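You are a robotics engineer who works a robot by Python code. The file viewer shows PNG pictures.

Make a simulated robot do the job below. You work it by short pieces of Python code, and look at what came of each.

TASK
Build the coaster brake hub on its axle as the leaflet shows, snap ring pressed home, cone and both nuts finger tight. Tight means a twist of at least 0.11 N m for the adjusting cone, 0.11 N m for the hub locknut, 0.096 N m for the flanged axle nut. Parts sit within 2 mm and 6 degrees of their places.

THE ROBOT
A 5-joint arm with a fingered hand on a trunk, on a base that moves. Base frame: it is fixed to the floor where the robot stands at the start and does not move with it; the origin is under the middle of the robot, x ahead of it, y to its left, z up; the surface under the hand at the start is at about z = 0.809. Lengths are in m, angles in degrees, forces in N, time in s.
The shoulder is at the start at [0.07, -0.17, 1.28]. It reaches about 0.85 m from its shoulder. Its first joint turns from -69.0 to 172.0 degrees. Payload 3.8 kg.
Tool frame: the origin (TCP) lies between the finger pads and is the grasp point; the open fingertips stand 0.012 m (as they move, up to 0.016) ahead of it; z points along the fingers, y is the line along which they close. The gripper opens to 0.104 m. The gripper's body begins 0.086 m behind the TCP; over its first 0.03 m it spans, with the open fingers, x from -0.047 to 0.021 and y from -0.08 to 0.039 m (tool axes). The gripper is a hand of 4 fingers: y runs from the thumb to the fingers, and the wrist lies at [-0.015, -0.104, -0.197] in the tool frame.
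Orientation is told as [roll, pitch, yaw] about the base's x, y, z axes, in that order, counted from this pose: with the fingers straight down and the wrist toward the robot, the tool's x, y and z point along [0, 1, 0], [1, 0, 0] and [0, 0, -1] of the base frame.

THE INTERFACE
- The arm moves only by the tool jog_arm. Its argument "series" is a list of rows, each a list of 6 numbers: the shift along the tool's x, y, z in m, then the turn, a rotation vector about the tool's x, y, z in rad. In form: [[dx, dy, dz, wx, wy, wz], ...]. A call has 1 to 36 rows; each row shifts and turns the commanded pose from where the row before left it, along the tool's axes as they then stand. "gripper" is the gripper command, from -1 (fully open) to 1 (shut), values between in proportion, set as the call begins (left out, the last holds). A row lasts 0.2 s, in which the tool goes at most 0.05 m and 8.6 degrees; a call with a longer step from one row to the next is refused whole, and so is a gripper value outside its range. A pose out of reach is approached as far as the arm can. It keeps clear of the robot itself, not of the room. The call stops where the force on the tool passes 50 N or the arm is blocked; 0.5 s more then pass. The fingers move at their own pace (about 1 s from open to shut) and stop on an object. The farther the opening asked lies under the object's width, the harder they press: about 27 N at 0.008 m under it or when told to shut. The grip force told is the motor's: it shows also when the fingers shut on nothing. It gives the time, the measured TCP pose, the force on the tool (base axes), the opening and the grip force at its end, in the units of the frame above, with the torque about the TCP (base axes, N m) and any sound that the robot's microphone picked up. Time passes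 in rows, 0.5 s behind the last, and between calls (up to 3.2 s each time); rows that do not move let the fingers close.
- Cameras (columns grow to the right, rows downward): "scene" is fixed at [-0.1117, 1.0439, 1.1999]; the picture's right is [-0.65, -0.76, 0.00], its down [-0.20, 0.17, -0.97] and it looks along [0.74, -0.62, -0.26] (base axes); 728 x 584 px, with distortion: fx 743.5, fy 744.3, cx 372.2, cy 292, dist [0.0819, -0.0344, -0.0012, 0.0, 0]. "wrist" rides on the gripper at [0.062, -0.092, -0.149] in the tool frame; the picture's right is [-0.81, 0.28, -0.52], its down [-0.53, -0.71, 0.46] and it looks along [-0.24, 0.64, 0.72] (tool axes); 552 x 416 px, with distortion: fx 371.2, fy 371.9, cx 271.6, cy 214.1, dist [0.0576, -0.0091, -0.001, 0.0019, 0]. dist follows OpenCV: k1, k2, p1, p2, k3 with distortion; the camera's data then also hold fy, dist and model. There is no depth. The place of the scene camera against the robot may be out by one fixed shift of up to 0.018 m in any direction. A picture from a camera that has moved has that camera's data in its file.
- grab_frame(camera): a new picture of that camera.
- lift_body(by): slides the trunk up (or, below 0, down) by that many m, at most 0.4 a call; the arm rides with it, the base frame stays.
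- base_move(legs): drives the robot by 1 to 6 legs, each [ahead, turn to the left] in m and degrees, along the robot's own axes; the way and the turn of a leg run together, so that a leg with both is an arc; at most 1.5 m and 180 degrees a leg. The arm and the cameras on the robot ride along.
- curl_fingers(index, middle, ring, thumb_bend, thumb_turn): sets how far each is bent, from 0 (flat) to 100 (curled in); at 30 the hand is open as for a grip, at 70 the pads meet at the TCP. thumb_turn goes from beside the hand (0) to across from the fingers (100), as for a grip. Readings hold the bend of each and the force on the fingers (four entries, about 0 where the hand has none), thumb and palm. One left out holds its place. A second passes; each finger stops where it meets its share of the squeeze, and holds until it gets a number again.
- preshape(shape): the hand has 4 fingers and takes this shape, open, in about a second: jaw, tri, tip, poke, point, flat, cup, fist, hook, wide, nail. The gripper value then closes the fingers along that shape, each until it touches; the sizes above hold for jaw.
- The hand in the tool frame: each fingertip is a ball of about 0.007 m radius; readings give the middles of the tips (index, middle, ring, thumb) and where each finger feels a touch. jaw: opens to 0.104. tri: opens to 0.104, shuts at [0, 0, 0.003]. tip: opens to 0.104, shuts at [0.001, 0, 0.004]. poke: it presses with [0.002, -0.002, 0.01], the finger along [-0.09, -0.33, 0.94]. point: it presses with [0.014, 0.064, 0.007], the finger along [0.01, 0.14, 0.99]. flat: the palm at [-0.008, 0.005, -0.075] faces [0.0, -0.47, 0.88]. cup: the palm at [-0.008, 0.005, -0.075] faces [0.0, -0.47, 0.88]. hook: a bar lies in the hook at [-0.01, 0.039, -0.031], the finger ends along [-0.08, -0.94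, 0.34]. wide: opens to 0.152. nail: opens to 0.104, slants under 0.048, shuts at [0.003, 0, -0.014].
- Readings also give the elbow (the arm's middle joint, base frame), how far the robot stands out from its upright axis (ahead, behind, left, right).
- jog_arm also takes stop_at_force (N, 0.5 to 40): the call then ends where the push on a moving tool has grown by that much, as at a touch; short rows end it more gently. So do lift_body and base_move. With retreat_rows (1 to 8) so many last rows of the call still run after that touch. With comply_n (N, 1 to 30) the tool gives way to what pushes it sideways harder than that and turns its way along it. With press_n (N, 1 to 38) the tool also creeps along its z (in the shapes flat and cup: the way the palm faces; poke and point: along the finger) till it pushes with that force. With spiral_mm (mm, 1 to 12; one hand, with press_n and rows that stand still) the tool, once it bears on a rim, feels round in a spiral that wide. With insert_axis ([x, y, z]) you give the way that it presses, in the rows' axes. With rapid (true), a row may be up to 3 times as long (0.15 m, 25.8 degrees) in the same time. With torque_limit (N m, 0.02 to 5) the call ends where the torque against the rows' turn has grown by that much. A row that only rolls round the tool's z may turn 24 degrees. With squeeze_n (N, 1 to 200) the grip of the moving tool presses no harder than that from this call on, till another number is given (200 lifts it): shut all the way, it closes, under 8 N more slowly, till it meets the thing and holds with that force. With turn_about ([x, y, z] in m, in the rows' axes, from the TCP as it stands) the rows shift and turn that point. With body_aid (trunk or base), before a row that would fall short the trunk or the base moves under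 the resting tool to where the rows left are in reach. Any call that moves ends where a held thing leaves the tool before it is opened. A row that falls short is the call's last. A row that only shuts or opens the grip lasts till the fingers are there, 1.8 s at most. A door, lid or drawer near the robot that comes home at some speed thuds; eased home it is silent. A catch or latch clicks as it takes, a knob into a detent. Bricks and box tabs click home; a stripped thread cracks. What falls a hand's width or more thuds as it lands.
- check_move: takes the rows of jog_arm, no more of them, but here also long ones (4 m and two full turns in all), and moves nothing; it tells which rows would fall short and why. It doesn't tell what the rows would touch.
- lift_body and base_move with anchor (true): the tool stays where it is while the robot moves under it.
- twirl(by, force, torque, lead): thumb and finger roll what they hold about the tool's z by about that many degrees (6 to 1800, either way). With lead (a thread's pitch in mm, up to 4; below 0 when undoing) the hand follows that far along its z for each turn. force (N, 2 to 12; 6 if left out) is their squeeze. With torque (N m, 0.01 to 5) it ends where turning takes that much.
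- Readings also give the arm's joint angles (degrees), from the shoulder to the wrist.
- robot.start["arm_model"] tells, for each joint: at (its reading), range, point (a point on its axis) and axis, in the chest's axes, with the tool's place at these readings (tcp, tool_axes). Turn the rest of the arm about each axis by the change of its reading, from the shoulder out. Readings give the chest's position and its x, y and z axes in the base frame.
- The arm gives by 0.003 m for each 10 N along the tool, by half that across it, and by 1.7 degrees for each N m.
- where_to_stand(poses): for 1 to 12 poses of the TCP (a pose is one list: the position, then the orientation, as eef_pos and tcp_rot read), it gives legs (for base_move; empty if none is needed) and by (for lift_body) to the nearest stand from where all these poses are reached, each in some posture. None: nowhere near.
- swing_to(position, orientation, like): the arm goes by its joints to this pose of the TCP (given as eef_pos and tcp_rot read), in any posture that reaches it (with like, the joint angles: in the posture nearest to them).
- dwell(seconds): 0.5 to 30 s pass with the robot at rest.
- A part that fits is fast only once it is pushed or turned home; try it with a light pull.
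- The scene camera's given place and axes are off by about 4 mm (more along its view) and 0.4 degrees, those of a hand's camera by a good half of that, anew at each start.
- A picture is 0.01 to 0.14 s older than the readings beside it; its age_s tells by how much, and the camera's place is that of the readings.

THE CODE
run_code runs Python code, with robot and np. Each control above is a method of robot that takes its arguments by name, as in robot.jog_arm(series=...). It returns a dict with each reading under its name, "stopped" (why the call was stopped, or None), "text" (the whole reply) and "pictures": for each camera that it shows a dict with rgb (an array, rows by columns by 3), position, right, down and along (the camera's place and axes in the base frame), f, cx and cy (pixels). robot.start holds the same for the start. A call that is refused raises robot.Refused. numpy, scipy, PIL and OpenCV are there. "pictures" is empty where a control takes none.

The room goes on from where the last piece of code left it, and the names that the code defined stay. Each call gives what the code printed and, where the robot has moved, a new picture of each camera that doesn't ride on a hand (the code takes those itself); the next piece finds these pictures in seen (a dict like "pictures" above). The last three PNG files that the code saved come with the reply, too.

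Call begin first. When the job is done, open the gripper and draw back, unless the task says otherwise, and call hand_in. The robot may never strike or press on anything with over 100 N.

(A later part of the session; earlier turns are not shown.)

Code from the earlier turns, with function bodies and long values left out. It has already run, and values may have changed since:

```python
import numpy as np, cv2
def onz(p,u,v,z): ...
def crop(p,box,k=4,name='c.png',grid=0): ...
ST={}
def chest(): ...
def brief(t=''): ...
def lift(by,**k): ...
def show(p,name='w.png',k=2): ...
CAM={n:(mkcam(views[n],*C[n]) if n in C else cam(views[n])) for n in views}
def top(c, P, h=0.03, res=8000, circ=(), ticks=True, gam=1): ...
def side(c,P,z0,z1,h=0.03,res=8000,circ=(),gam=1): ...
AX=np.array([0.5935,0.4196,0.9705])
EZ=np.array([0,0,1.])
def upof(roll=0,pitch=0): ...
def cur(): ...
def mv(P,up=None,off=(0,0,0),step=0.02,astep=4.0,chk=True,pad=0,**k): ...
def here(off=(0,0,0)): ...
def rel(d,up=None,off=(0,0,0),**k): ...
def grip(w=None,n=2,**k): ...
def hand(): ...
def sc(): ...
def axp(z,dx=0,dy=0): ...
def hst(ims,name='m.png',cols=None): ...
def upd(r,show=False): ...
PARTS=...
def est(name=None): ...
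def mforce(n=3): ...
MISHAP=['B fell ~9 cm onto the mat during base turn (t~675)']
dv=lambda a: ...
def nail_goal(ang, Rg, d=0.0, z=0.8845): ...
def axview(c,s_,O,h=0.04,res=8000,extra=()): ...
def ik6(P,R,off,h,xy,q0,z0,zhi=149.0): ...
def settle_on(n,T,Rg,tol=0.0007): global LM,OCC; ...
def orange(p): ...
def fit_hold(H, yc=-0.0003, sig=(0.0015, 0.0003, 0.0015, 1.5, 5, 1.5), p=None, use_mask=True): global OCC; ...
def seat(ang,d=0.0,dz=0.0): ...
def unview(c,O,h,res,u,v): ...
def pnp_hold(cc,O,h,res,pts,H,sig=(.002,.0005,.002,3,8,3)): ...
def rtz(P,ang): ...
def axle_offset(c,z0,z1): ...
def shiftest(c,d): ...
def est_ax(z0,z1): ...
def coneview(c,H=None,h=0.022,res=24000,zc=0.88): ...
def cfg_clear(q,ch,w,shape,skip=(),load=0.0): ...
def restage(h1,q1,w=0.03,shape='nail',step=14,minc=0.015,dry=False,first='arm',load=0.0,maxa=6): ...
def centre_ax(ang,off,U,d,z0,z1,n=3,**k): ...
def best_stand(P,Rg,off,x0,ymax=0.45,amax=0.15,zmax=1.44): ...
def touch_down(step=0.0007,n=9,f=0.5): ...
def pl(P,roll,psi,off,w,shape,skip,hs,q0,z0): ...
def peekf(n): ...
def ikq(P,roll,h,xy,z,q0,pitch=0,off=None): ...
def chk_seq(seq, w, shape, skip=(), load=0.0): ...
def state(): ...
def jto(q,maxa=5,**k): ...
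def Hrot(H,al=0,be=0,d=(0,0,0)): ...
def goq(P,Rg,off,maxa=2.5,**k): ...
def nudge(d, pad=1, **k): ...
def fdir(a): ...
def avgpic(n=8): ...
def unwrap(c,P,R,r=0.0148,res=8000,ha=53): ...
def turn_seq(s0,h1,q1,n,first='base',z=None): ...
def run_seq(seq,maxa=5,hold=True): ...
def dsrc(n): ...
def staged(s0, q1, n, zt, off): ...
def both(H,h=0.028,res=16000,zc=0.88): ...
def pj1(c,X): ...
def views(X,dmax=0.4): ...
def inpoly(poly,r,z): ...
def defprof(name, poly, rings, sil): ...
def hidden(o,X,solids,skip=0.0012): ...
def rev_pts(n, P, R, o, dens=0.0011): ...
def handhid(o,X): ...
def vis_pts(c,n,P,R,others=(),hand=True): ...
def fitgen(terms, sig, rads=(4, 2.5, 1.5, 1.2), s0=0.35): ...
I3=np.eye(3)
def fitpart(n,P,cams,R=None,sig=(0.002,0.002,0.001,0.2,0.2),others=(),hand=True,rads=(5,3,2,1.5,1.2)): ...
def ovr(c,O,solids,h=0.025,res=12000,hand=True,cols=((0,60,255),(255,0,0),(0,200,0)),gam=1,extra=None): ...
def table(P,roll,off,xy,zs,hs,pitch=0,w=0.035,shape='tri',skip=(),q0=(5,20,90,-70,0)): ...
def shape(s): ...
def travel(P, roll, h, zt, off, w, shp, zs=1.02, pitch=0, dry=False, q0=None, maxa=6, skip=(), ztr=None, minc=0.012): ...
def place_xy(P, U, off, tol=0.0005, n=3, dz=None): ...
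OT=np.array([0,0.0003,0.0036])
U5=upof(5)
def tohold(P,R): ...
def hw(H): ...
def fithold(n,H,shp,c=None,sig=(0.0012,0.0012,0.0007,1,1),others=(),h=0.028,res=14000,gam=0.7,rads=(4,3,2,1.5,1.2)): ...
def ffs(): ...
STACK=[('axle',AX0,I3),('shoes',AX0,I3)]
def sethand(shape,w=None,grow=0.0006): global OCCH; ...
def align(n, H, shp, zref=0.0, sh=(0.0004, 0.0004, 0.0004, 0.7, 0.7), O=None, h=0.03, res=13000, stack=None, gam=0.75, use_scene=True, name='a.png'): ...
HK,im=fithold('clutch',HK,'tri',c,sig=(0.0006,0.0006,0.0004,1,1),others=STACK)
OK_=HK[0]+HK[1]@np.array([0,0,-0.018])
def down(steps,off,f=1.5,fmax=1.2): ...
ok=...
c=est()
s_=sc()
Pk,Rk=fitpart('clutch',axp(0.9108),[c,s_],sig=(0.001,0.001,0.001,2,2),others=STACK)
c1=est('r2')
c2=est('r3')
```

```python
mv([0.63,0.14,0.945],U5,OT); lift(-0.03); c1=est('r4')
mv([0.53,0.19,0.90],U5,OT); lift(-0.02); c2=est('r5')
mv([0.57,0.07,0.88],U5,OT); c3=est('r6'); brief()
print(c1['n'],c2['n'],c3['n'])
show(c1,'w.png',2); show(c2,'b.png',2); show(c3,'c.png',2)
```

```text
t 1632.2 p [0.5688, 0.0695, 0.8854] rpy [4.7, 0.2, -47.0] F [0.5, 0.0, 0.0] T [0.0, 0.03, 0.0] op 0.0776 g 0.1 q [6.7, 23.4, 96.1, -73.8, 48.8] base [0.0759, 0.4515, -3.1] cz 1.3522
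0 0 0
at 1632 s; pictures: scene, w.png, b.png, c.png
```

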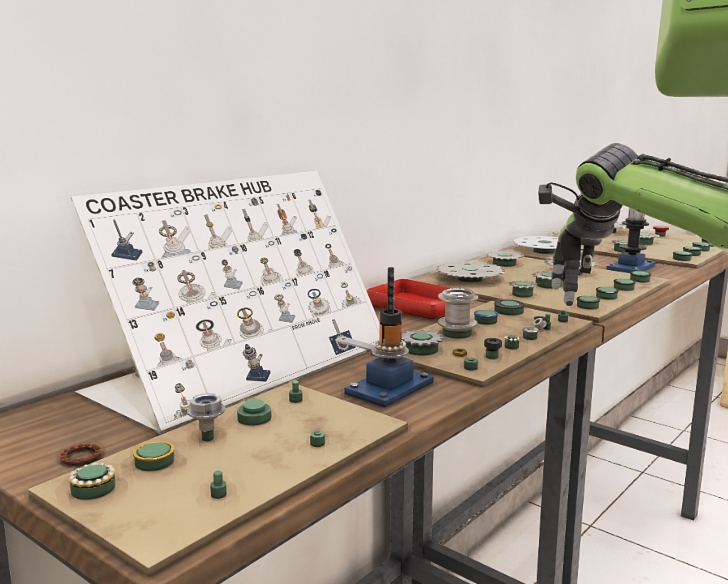

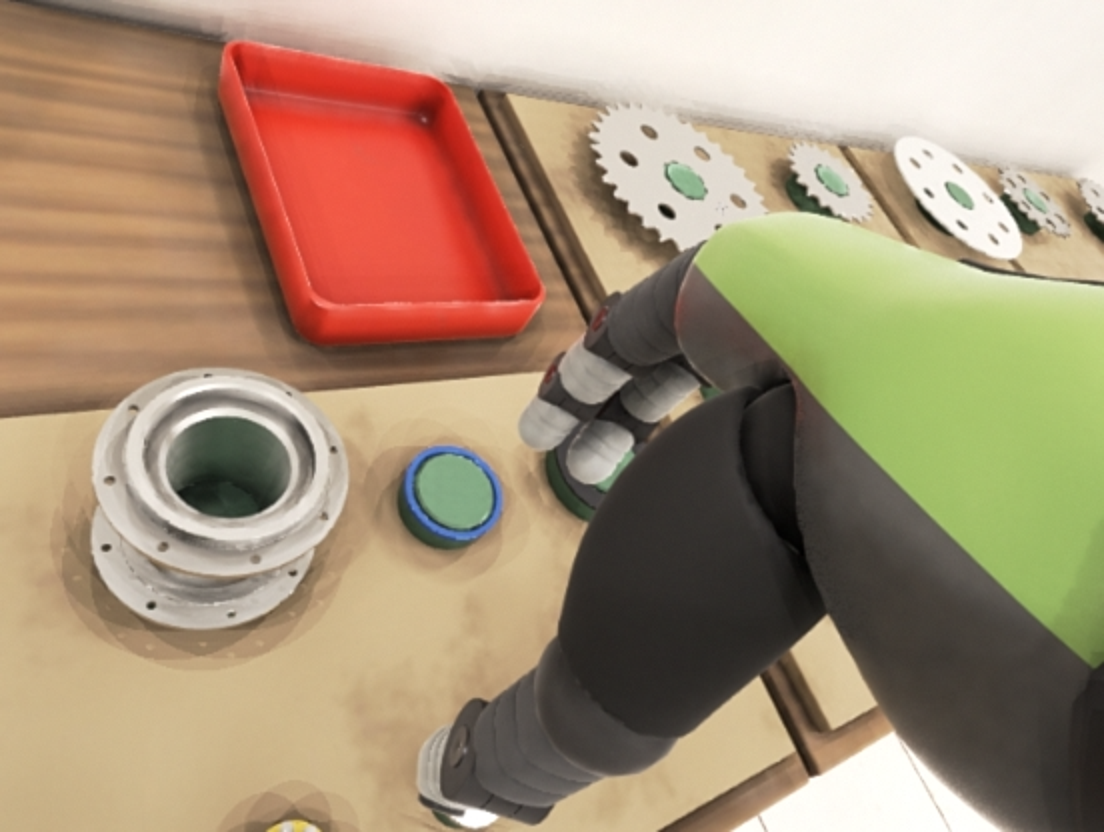

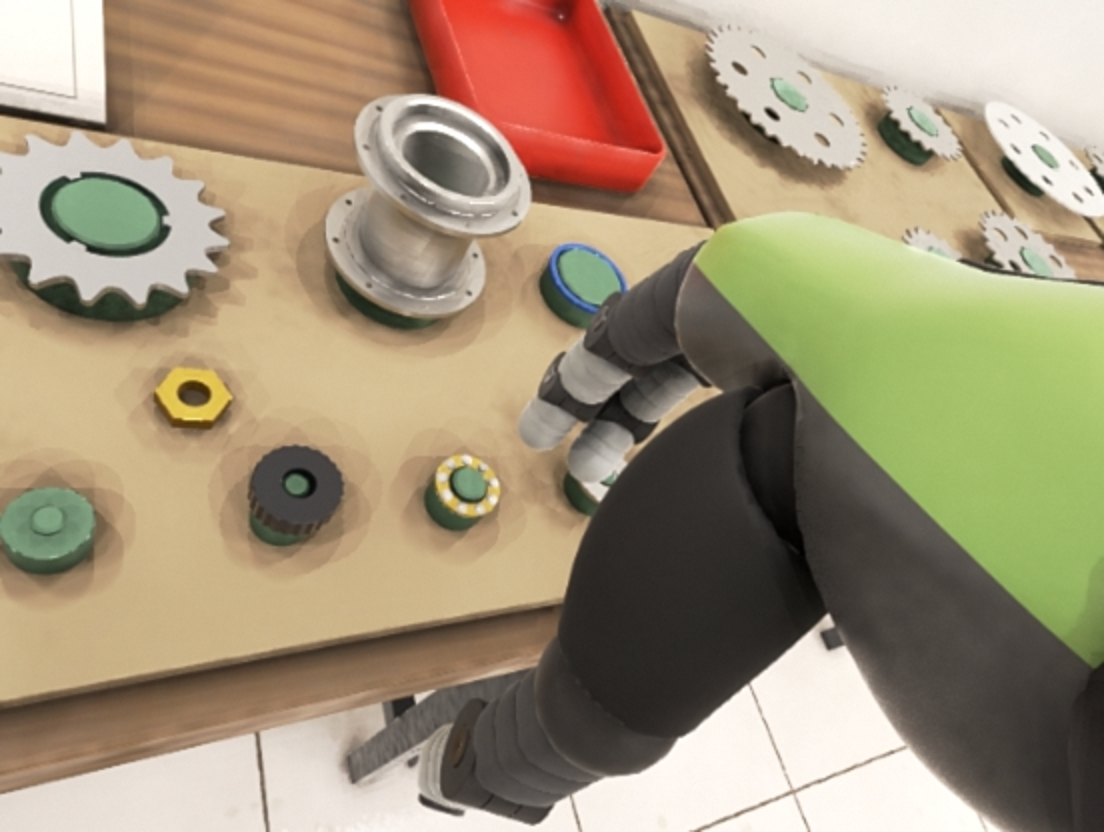

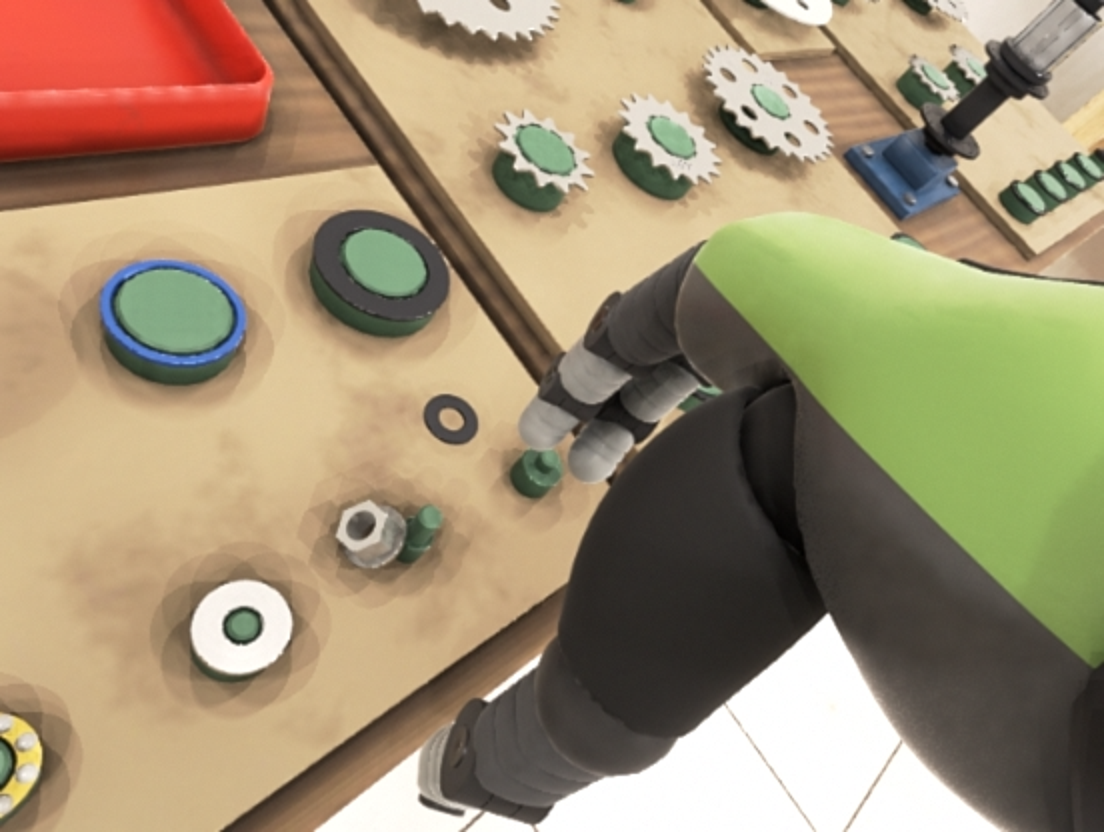

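```python
def tri2(*obs):
    A=np.zeros((3,3)); b=np.zeros(3)
    for k,u,v in obs:
        c=CAM[k] if isinstance(k,str) else k; o=np.array(c['position']); d=onz(c,u,v,0.8)-o; d/=np.linalg.norm(d); M=I3-np.outer(d,d); A+=M; b+=M@o
    return np.linalg.solve(A,b)
s_=sc()
Ps=tri2(('r4',228/2,457/2),('r5',445/2,152/2),(s_,457.5,294)); print(Ps)
ims=[side(x,Ps,0.805,0.895,0.04,9000) for x in (CAM['r5'],s_)]+[top(CAM['r4'],Ps,0.04,9000,(0.015,0.02,0.025,0.03))]
hst(ims,'a.png')
```

```text
[0.6805 0.1991 0.8775]
at 1632 s; pictures: a.png
```

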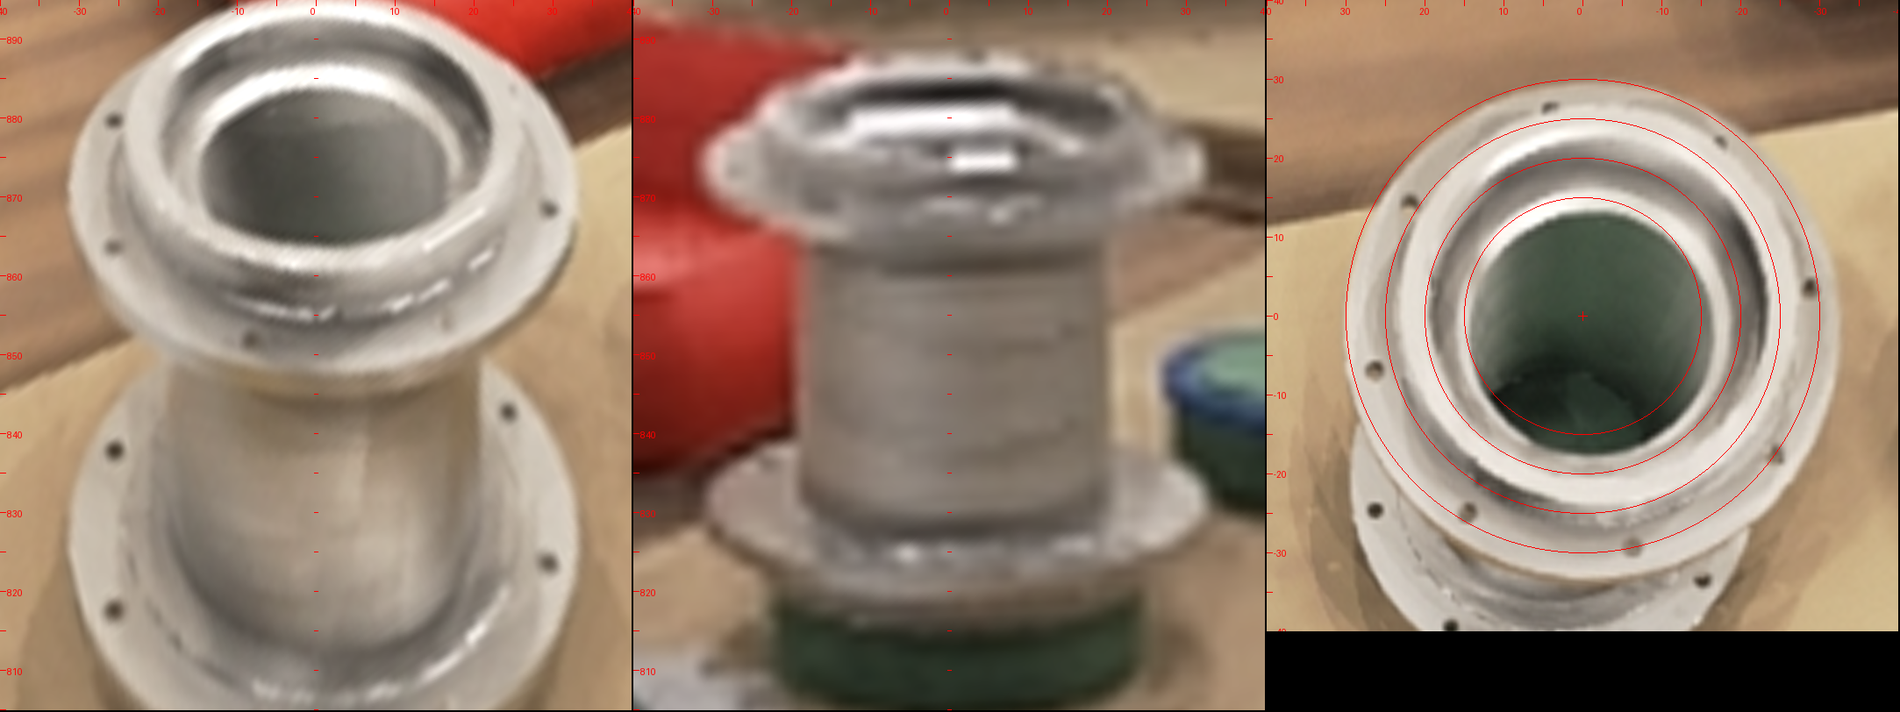

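```python
defprof('shell',[(15.5,-50),(17,-51),(21,-54),(21.3,-56),(24.5,-56),(24.5,-50),(32,-50),(32,-47.5),(22,-47.5),(19.5,-45),(19.5,-11),(22,-8.5),(32,-8.5),(32,-6),(24.5,-6),(24.5,-0.7),(23.8,0),(21.3,0),(21,-2),(17,-5),(15.5,-6.5)],
        [(32,-6),(32,-8.5),(32,-47.5),(32,-50),(15.5,-6.5),(21.3,0),(24.4,-0.5),(24.5,-56)],[(19.5,-12,19.5,-44)])
cs=[CAM['r4'],CAM['r5'],s_]
PSH,_=fitpart('shell',[0.6805,0.1985,0.879],cs,hand=False,sig=(0.002,0.002,0.002,0.1,0.1))
hst([ovr(c,PSH-[0,0,0.025],[('shell',PSH,I3)],0.048,6500,hand=False) for c in cs],'a.png')
PARTS['shell']=(PSH[0],PSH[1],0.032,0.879)
xy=chest()[0][:2]
table(PSH-[0,0,0.010],4,OT,xy,(1.36,1.42),(-8,-3,2),w=0.08,skip=('shell',))
```

```text
shell [0.6808 0.1976 0.8795] d [ 0.3 -0.9  0.5] sd [0.06 0.04 0.07] tilt [-0.1 -0. ]
z 1.36 h -8 psi -15 [26.0, 1.0, 71.0, -59.0, 9.0] m 24 (0.079, 'wrist-shell') [(41.9, 'index0', 'leaflet'), (47.1, 'index1', 'leaflet')]
z 1.36 h -3 psi -19 [22.0, 7.0, 75.0, -61.0, 17.0] m 30 (0.079, 'wrist-shell') [(42.6, 'index0', 'leaflet'), (47.7, 'index1', 'leaflet')]
z 1.36 h 2 psi -22 [19.0, 12.0, 79.0, -63.0, 25.0] m 35 (0.079, 'wrist-shell') [(43.4, 'index0', 'leaflet'), (48.6, 'index1', 'leaflet')]
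z 1.42 h -8 psi -15 [27.0, 1.0, 57.0, -46.0, 8.0] m 24 (0.079, 'wrist-shell') [(41.9, 'index0', 'leaflet'), (47.0, 'index1', 'leaflet')]
z 1.42 h -3 psi -18 [23.0, 6.0, 62.0, -48.0, 16.0] m 29 (0.079, 'wrist-shell') [(42.4, 'index0', 'leaflet'), (47.5, 'index1', 'leaflet')]
z 1.42 h 2 psi -21 [20.0, 11.0, 66.0, -50.0, 24.0] m 34 (0.079, 'wrist-shell') [(43.0, 'index0', 'leaflet'), (48.1, 'index1', 'leaflet')]
at 1632 s; pictures: a.png
```

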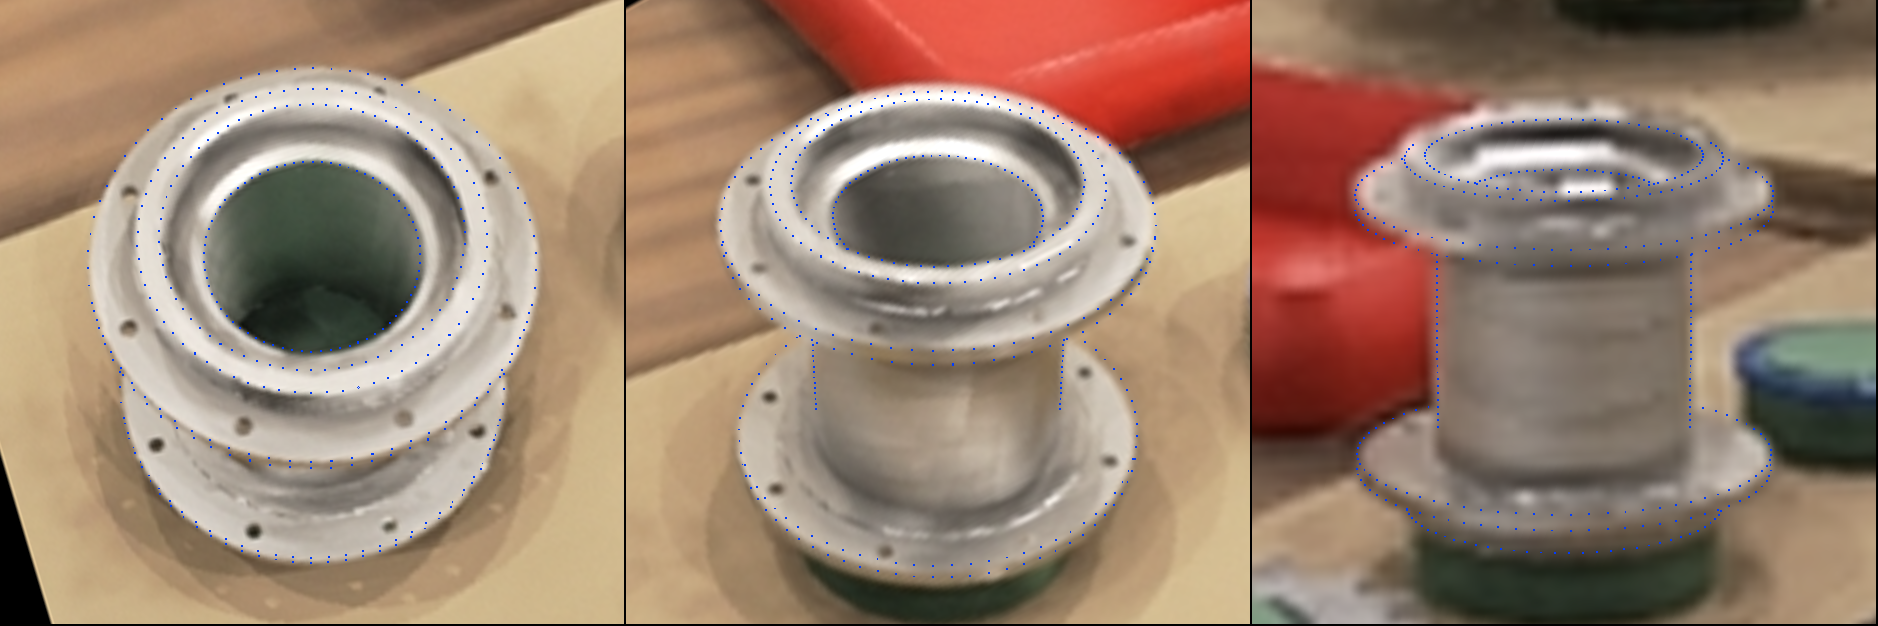

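```python
U4=upof(3)
travel(PSH+[0,0,0.03],3,-3,1.39,OT,0.078,'tri',zs=0.93)
c=place_xy(PSH,U4,OT); s_=sc(); sethand('tri')
Pw,_=fitpart('shell',PSH,[c],sig=(0.0015,0.0015,0.0005,0.1,0.1)); print(Pw-here(OT))
lift(0.8703-here(OT)[2],stop_at_force=3); c=est(); s_=sc(); sethand('tri'); hand()
Pw,_=fitpart('shell',PSH,[c],sig=(0.0015,0.0015,0.0007,0.1,0.1)); print(cur()[1].T@(Pw-here(OT)))
hst([ovr(c,PSH-[0,0,0.01],[('shell',Pw,I3)],0.055,7500),ovr(s_,PSH-[0,0,0.01],[('shell',PSH,I3)],0.055,7500)],'a.png')
```

```text
travel (0.0426, (42.6, 'index0', 'shell'), (0.143, 'wrist-shell'), [0.659, 0.168, 0.931]) 0.93 psi -17.5 q [23.0, 7.0, 77.0, -63.0, 15.0] end (0.025, (25.0, 'middle0', 'shell'), (0.116, 'wrist-shell'))
 t 1636.4 p [0.6784, 0.1972, 0.9134] rpy [3.0, 0.0, -17.9] F [-0.9, 0.2, -0.6] T [-0.05, 0.0, -0.01] op 0.0776 g 0.1 q [22.4, 6.5, 77.1, -63.0, 15.1] base [0.0759, 0.4515, -3.1] cz 1.3926
shell [0.6813 0.1969 0.8804] d [ 0.5 -0.7  0.9] sd [0.11 0.09 0.26] tilt [-0. -0.]
[ 0.0003 -0.0011 -0.0295]
op 0.0776 g 0.1 ff [0.0, 0.0, 0.0, 0.0, 0.2, 0.0] bend [41.0, 41.0, 95.0, 39.0, 99.0] tips [[8.5, 43.8, 3.6], [-8.6, 43.9, 5.2], [-25.0, -6.9, -56.0], [0.6, -46.1, 3.5]] {}
shell [0.6807 0.1978 0.8797] d [-0.1  0.2  0.3] sd [0.16 0.11 0.33] tilt [-0.  0.]
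[-0.0004  0.0003 -0.01  ]
at 1640 s; pictures: scene, a.png
```

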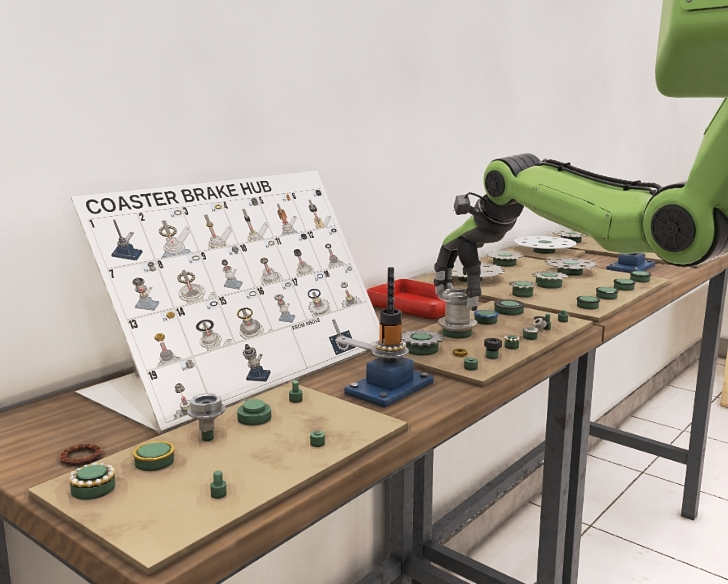

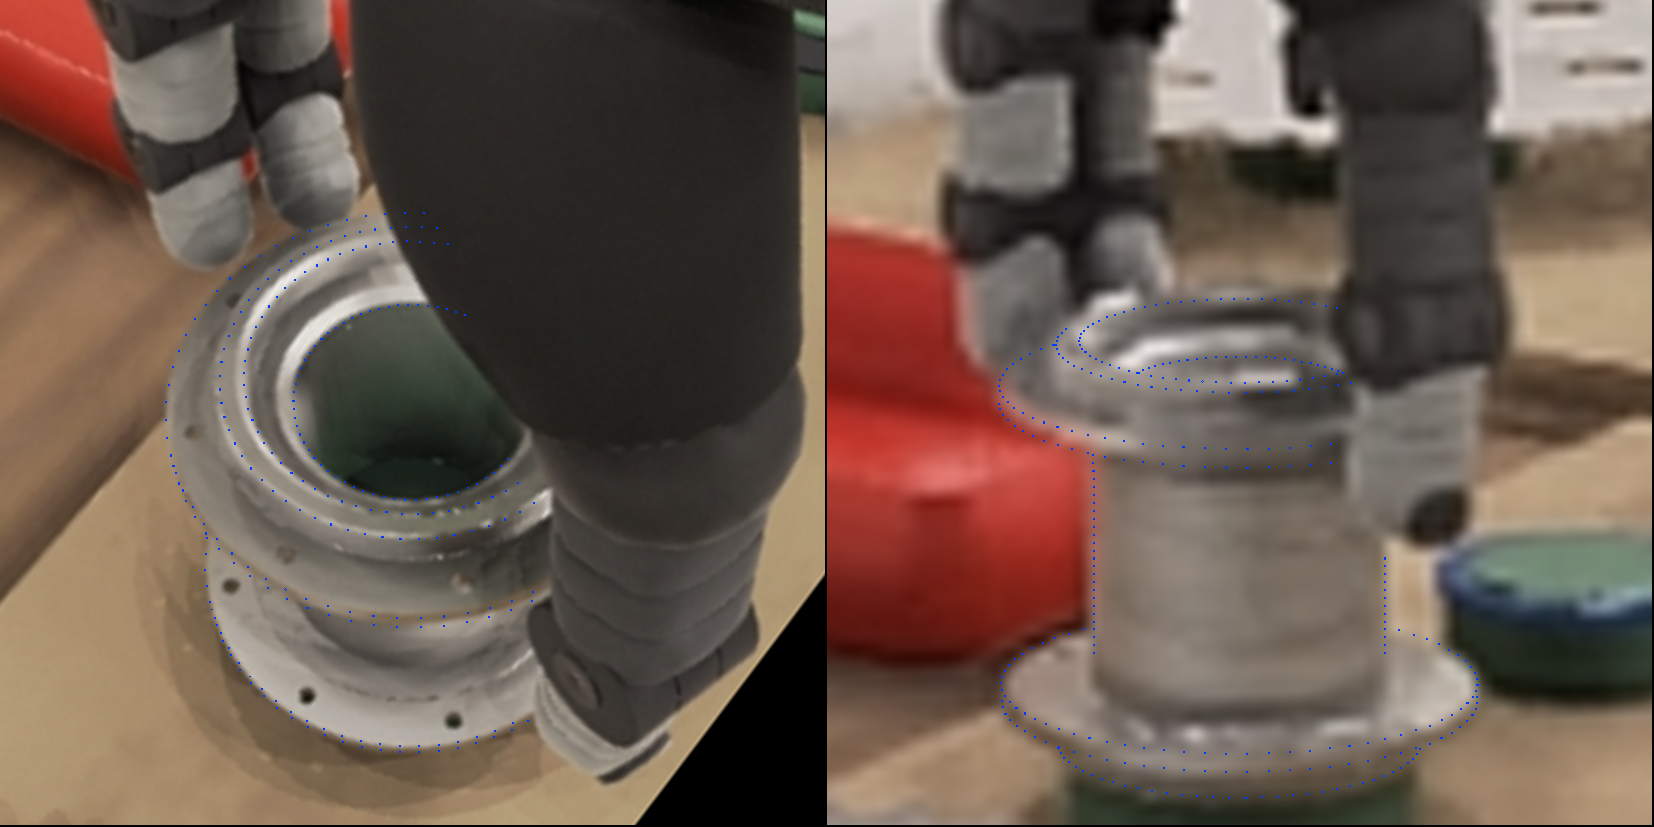

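```python
grip(None,n=6,squeeze_n=12); print(ffs(),mforce())
c=est(); sethand('tri'); Pw,Rw=fitpart('shell',PSH,[c],sig=(0.001,0.001,0.0007,0.7,0.7)); HS=tohold(Pw,Rw)
lift(0.004); print(ffs(),mforce())
lift(0.02,stop_at_force=4); print(ffs(),mforce())
upd(robot.dwell(seconds=2)); print(ffs(),ST['mean force'])
c=est(); s_=sc()
HS,im=fithold('shell',HS,'tri',c,sig=(0.001,0.001,0.001,1.5,1.5),h=0.05,res=8000,gam=1)
P,R=hw(HS)
hst([im,ovr(s_,P-[0,0,0.03],[('shell',P,R)],0.05,8000)],'a.png')
```

```text
STOPPED: stopped in row 6: the held thing left the tool; the commanded pose is now the measured one
(0.0167, [0.0, 0.0, 0.0, 0.0, 0.0, 0.0], []) [ 0.   -0.01  0.09]
shell [0.6808 0.1961 0.8794] d [-0.  -1.5 -0.1] sd [0.25 0.2  0.55] tilt [-0.5 -0.7]
(0.0004, [0.1, 0.1, 0.0, 0.1, 0.0, 0.0], []) [ 0.29  0.3  -0.25]
(0.0004, [0.0, 0.0, 0.0, 0.0, 0.1, 0.0], []) [-0.2  -0.22 -0.19]
(0.0004, [0.1, 0.0, 0.0, 0.0, 0.1, 0.0], []) [0.08, -0.07, -0.03]
shell [0.6789 0.1966 0.9045] d [-0.7 -0.4 -0.1] sd [0.31 0.27 0.74] tilt [1.9 1. ]
hold [-2.9 -1.  -5.3] axis(world) [ 0.4 -1.4]
at 1651 s; pictures: scene, a.png
```

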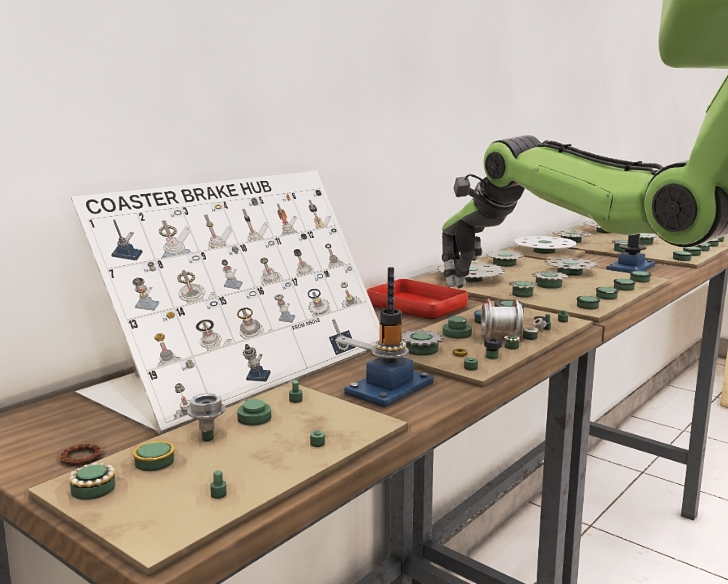

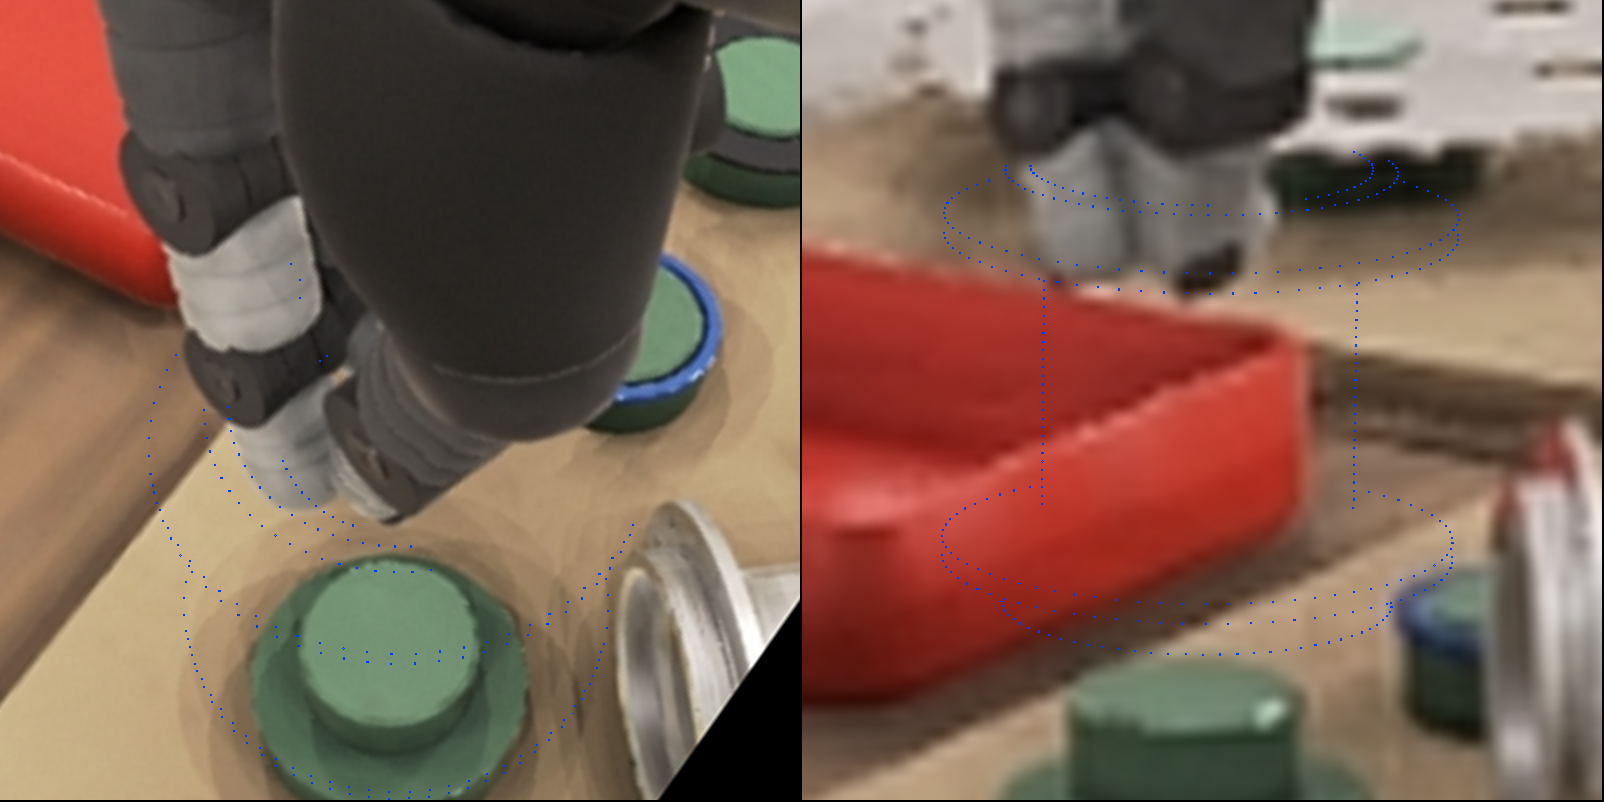

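```python
MISHAP.append('hub shell slipped out as the fingers closed on its flange (12 N), tipped off its peg onto its side on the mat') if isinstance(MISHAP,list) else print(MISHAP)
print(ST['text'][:600])
lift(0.045); grip(0.078,n=2)
mv([0.60,0.12,0.95],U5,OT); c1=est('t1')
mv([0.54,0.17,0.94],U5,OT); c2=est('t2'); s_=sc()
show(c1,'w.png',2); show(c2,'b.png',2); crop(s_,(400,270,600,400),6,'c.png')
```

```text
time: 1650.7
eef_pos: [0.6803, 0.1997, 0.8998]
tcp_rot: [3.2, 0.0, -17.7]
ft_force: [0.3, 0.4, -0.5]
mean force: [0.08, -0.07, -0.03]
ft_torque: [0.03, 0.03, 0.0]
opening: 0.0004
grip_force: 11.9
shape: tri
bend: [70.0, 71.0, 100.0, 71.0, 100.0]
finger forces: [0.1, 0.0, 0.0, 0.0, 0.1, 0.0]
fingertips: [[0.0089, 0.0026, 0.0038], [-0.0091, 0.0027, 0.003], [-0.0247, -0.0041, -0.0666], [-0.0002, -0.0033, 0.0016]]
joint angles: [22.8, 6.3, 0.0, 77.4, 0.0, -63.7, 15.0]
elbow: [0.2922, 0.2323, 1.0726]
trunk travel left (down, up): [-0.828, 0.112]
robot x, y, heading: [0.0759, 0.4515, -3.1]
stands ou
at 1656 s; pictures: scene, w.png, b.png, c.png
```

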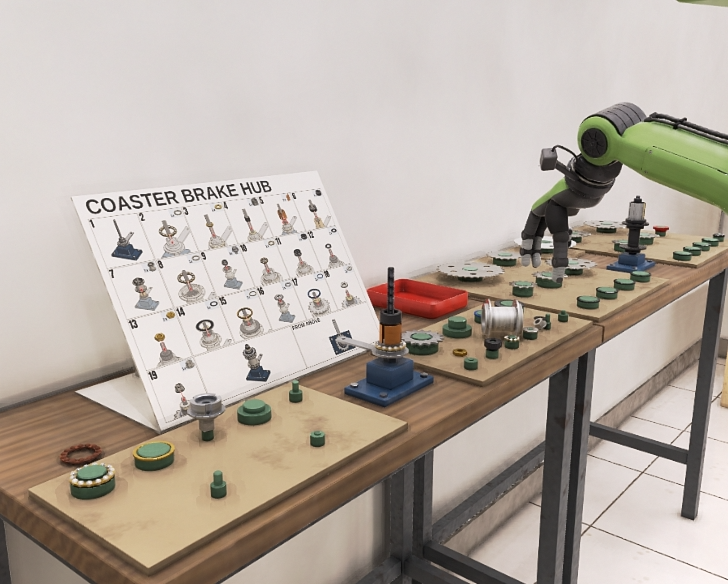

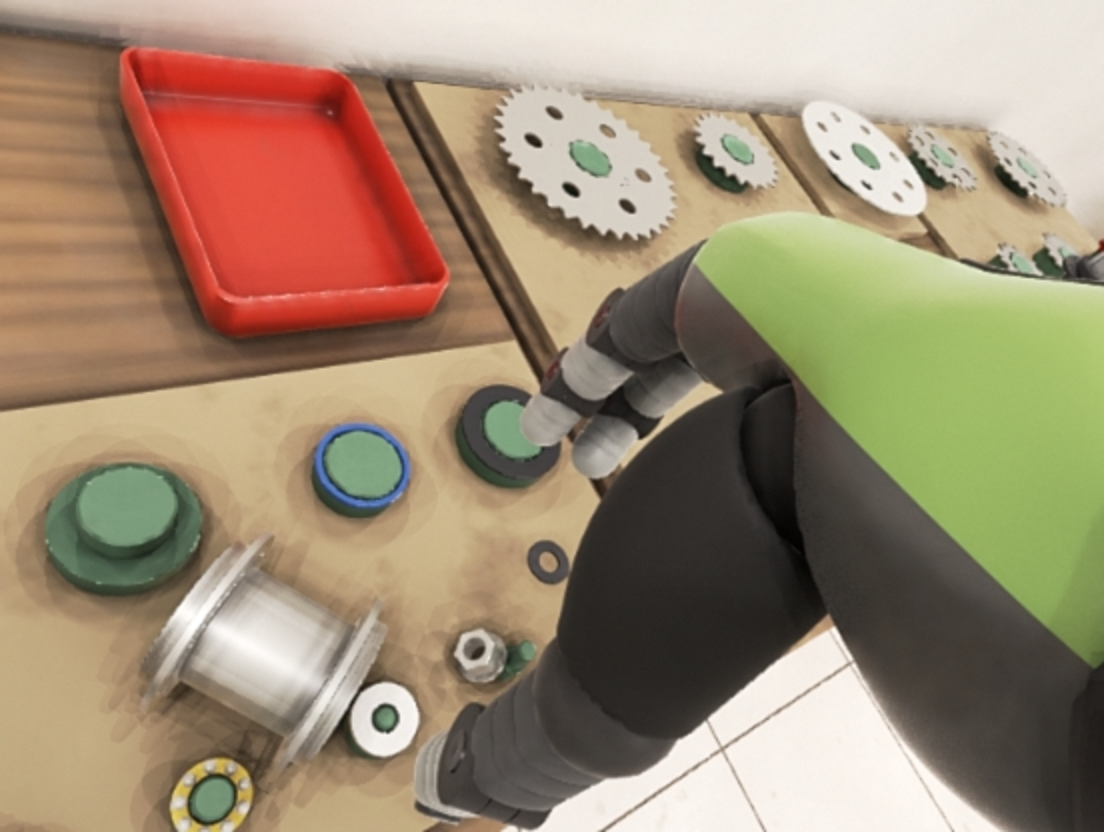

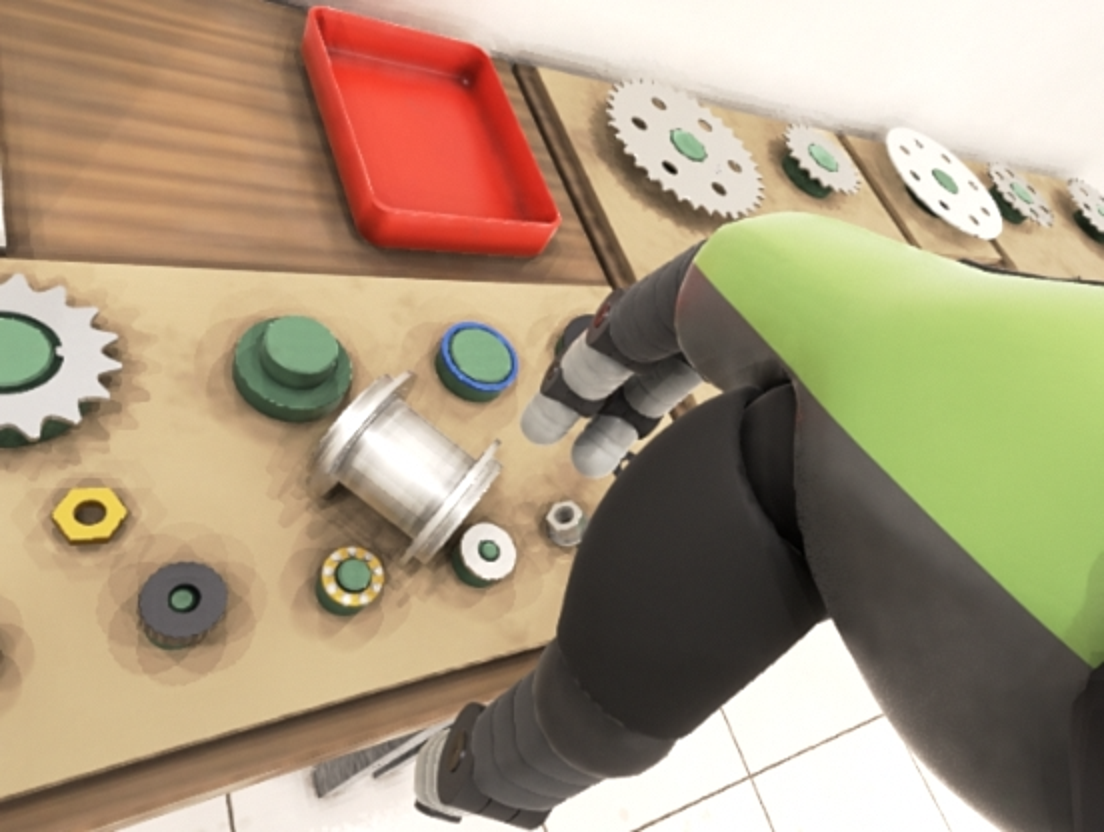

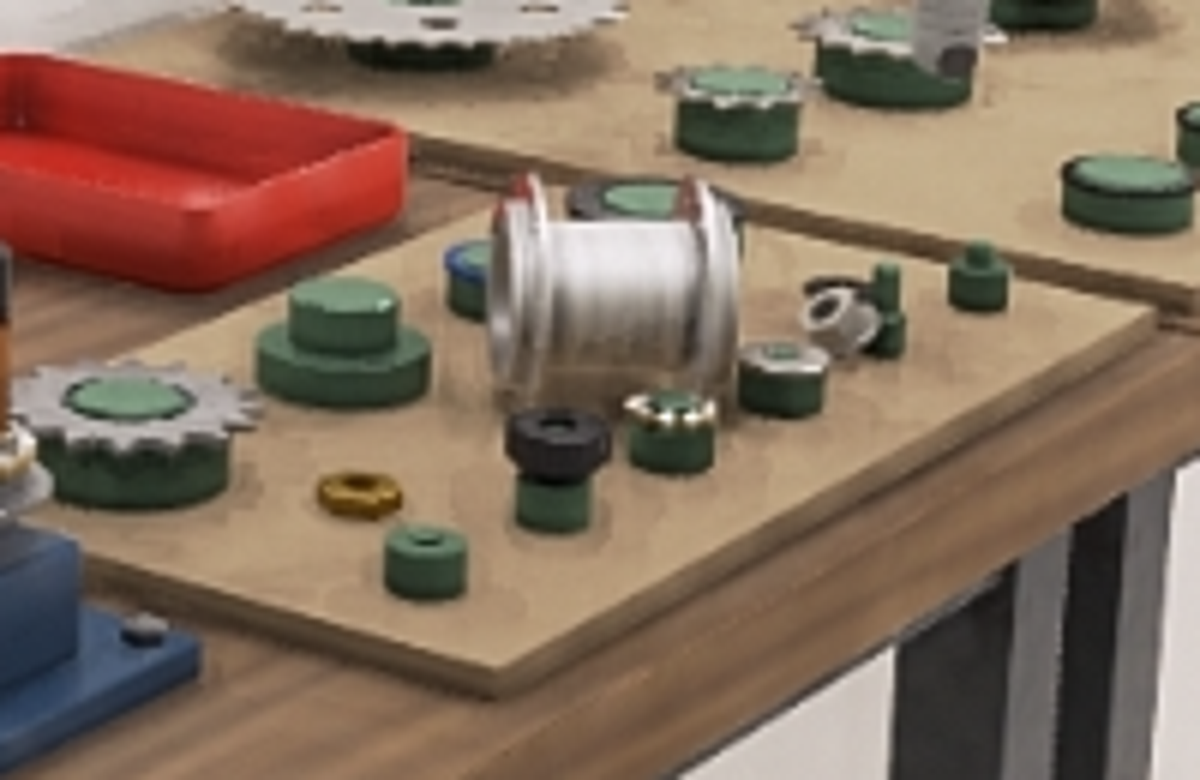

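```python
Pc=tri2(('t1',262/2,657/2),('t2',410/2,466/2),(s_,502,320.5)); print(Pc)
a1=tri2(('t1',190/2,610/2),('t2',358/2,420/2)); a2=tri2(('t1',340/2,703/2),('t2',462/2,512/2)); ang=np.degrees(np.arctan2(*(a2-a1)[[1,0]])); print(a1,a2,ang)
def lyingR(a):
    z=dv(a); x=EZ; return np.c_[x,np.cross(z,x),z]
def fitlying(n,C,a,cams,zc,hand=False,sig=(0.003,0.003,0.002,4)):
    def fp(x):
        R=lyingR(a+x[3]); return (n,C+x[:3]-R[:,2]*zc,R)
    x,Cv=fitgen([(c,fp,lambda x:(),hand) for c in cams],sig,(6,4,3,2,1.5,1.2))
    print(np.round(C+x[:3],4),round(a+x[3],1)); return C+x[:3],a+x[3],fp(x)
cs=[CAM['t1'],CAM['t2'],s_]
CSH,ASH,sol=fitlying('shell',np.r_[Pc[:2],0.841],ang,cs,-0.028)
hst([ovr(c,CSH,[sol],0.048,6500,hand=False) for c in cs],'a.png')
RP={'silver':tri2(('t1',385/2,718/2),('t2',488/2,550/2),('r6',243/2,625/2)),'scage':tri2(('t1',213/2,797/2),('t2',353/2,574/2),('r5',469/2,482/2)),
 'acone':tri2(('t2',183/2,601/2),('r5',297/2,483/2),(s_,493,341.5)),'locknut':tri2(('t2',90/2,511/2),('r5',193/2,393/2),(s_,460,351)),
 'snap':tri2(('t1',362/2,463/2),('t2',480/2,354/2),('r6',173/2,310/2)),'cap':tri2(('r6',383/2,263/2),('r2',779/2,711/2),(s_,509,303)),
 'bwasher':tri2(('t1',548/2,562/2),('r6',450/2,418/2),('r3',640/2,806/2)),'fnut':tri2(('t1',474/2,649/2),('t2',566/2,514/2),('r6',361/2,524/2)),
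 'fpeg':tri2(('t1',526/2,651/2),('r6',429/2,516/2),(s_,548,315)),'lpeg':tri2(('r5',47/2,519/2),(s_,471.5,359)),'sprocket':tri2(('r5',106/2,212/2),('r2',198/2,808/2),(s_,421.5,336.5)),'speg':tri2(('t1',127/2,505/2),('t2',299/2,344/2),(s_,457.5,319))}
for k,v in RP.items(): print(k,np.round(v,4))
```

```text
[0.6201 0.1596 0.8411]
[0.6328 0.1826 0.857 ] [0.5971 0.1428 0.8538] -131.91415915041298
[0.6201 0.16   0.8432] -130.5
silver [0.5937 0.1195 0.824 ]
scage [0.5833 0.1778 0.8249]
acone [0.5715 0.2353 0.8342]
locknut [0.6101 0.2646 0.8152]
snap [0.6965 0.1098 0.8263]
cap [0.7118 0.0308 0.8248]
bwasher [0.6475 0.0242 0.81  ]
fnut [0.6103 0.0804 0.8282]
fpeg [0.6046 0.0615 0.8338]
lpeg [0.56   0.2941 0.8239]
sprocket [0.6629 0.2955 0.8307]
speg [0.6801 0.1977 0.8355]
at 1656 s; pictures: a.png
```

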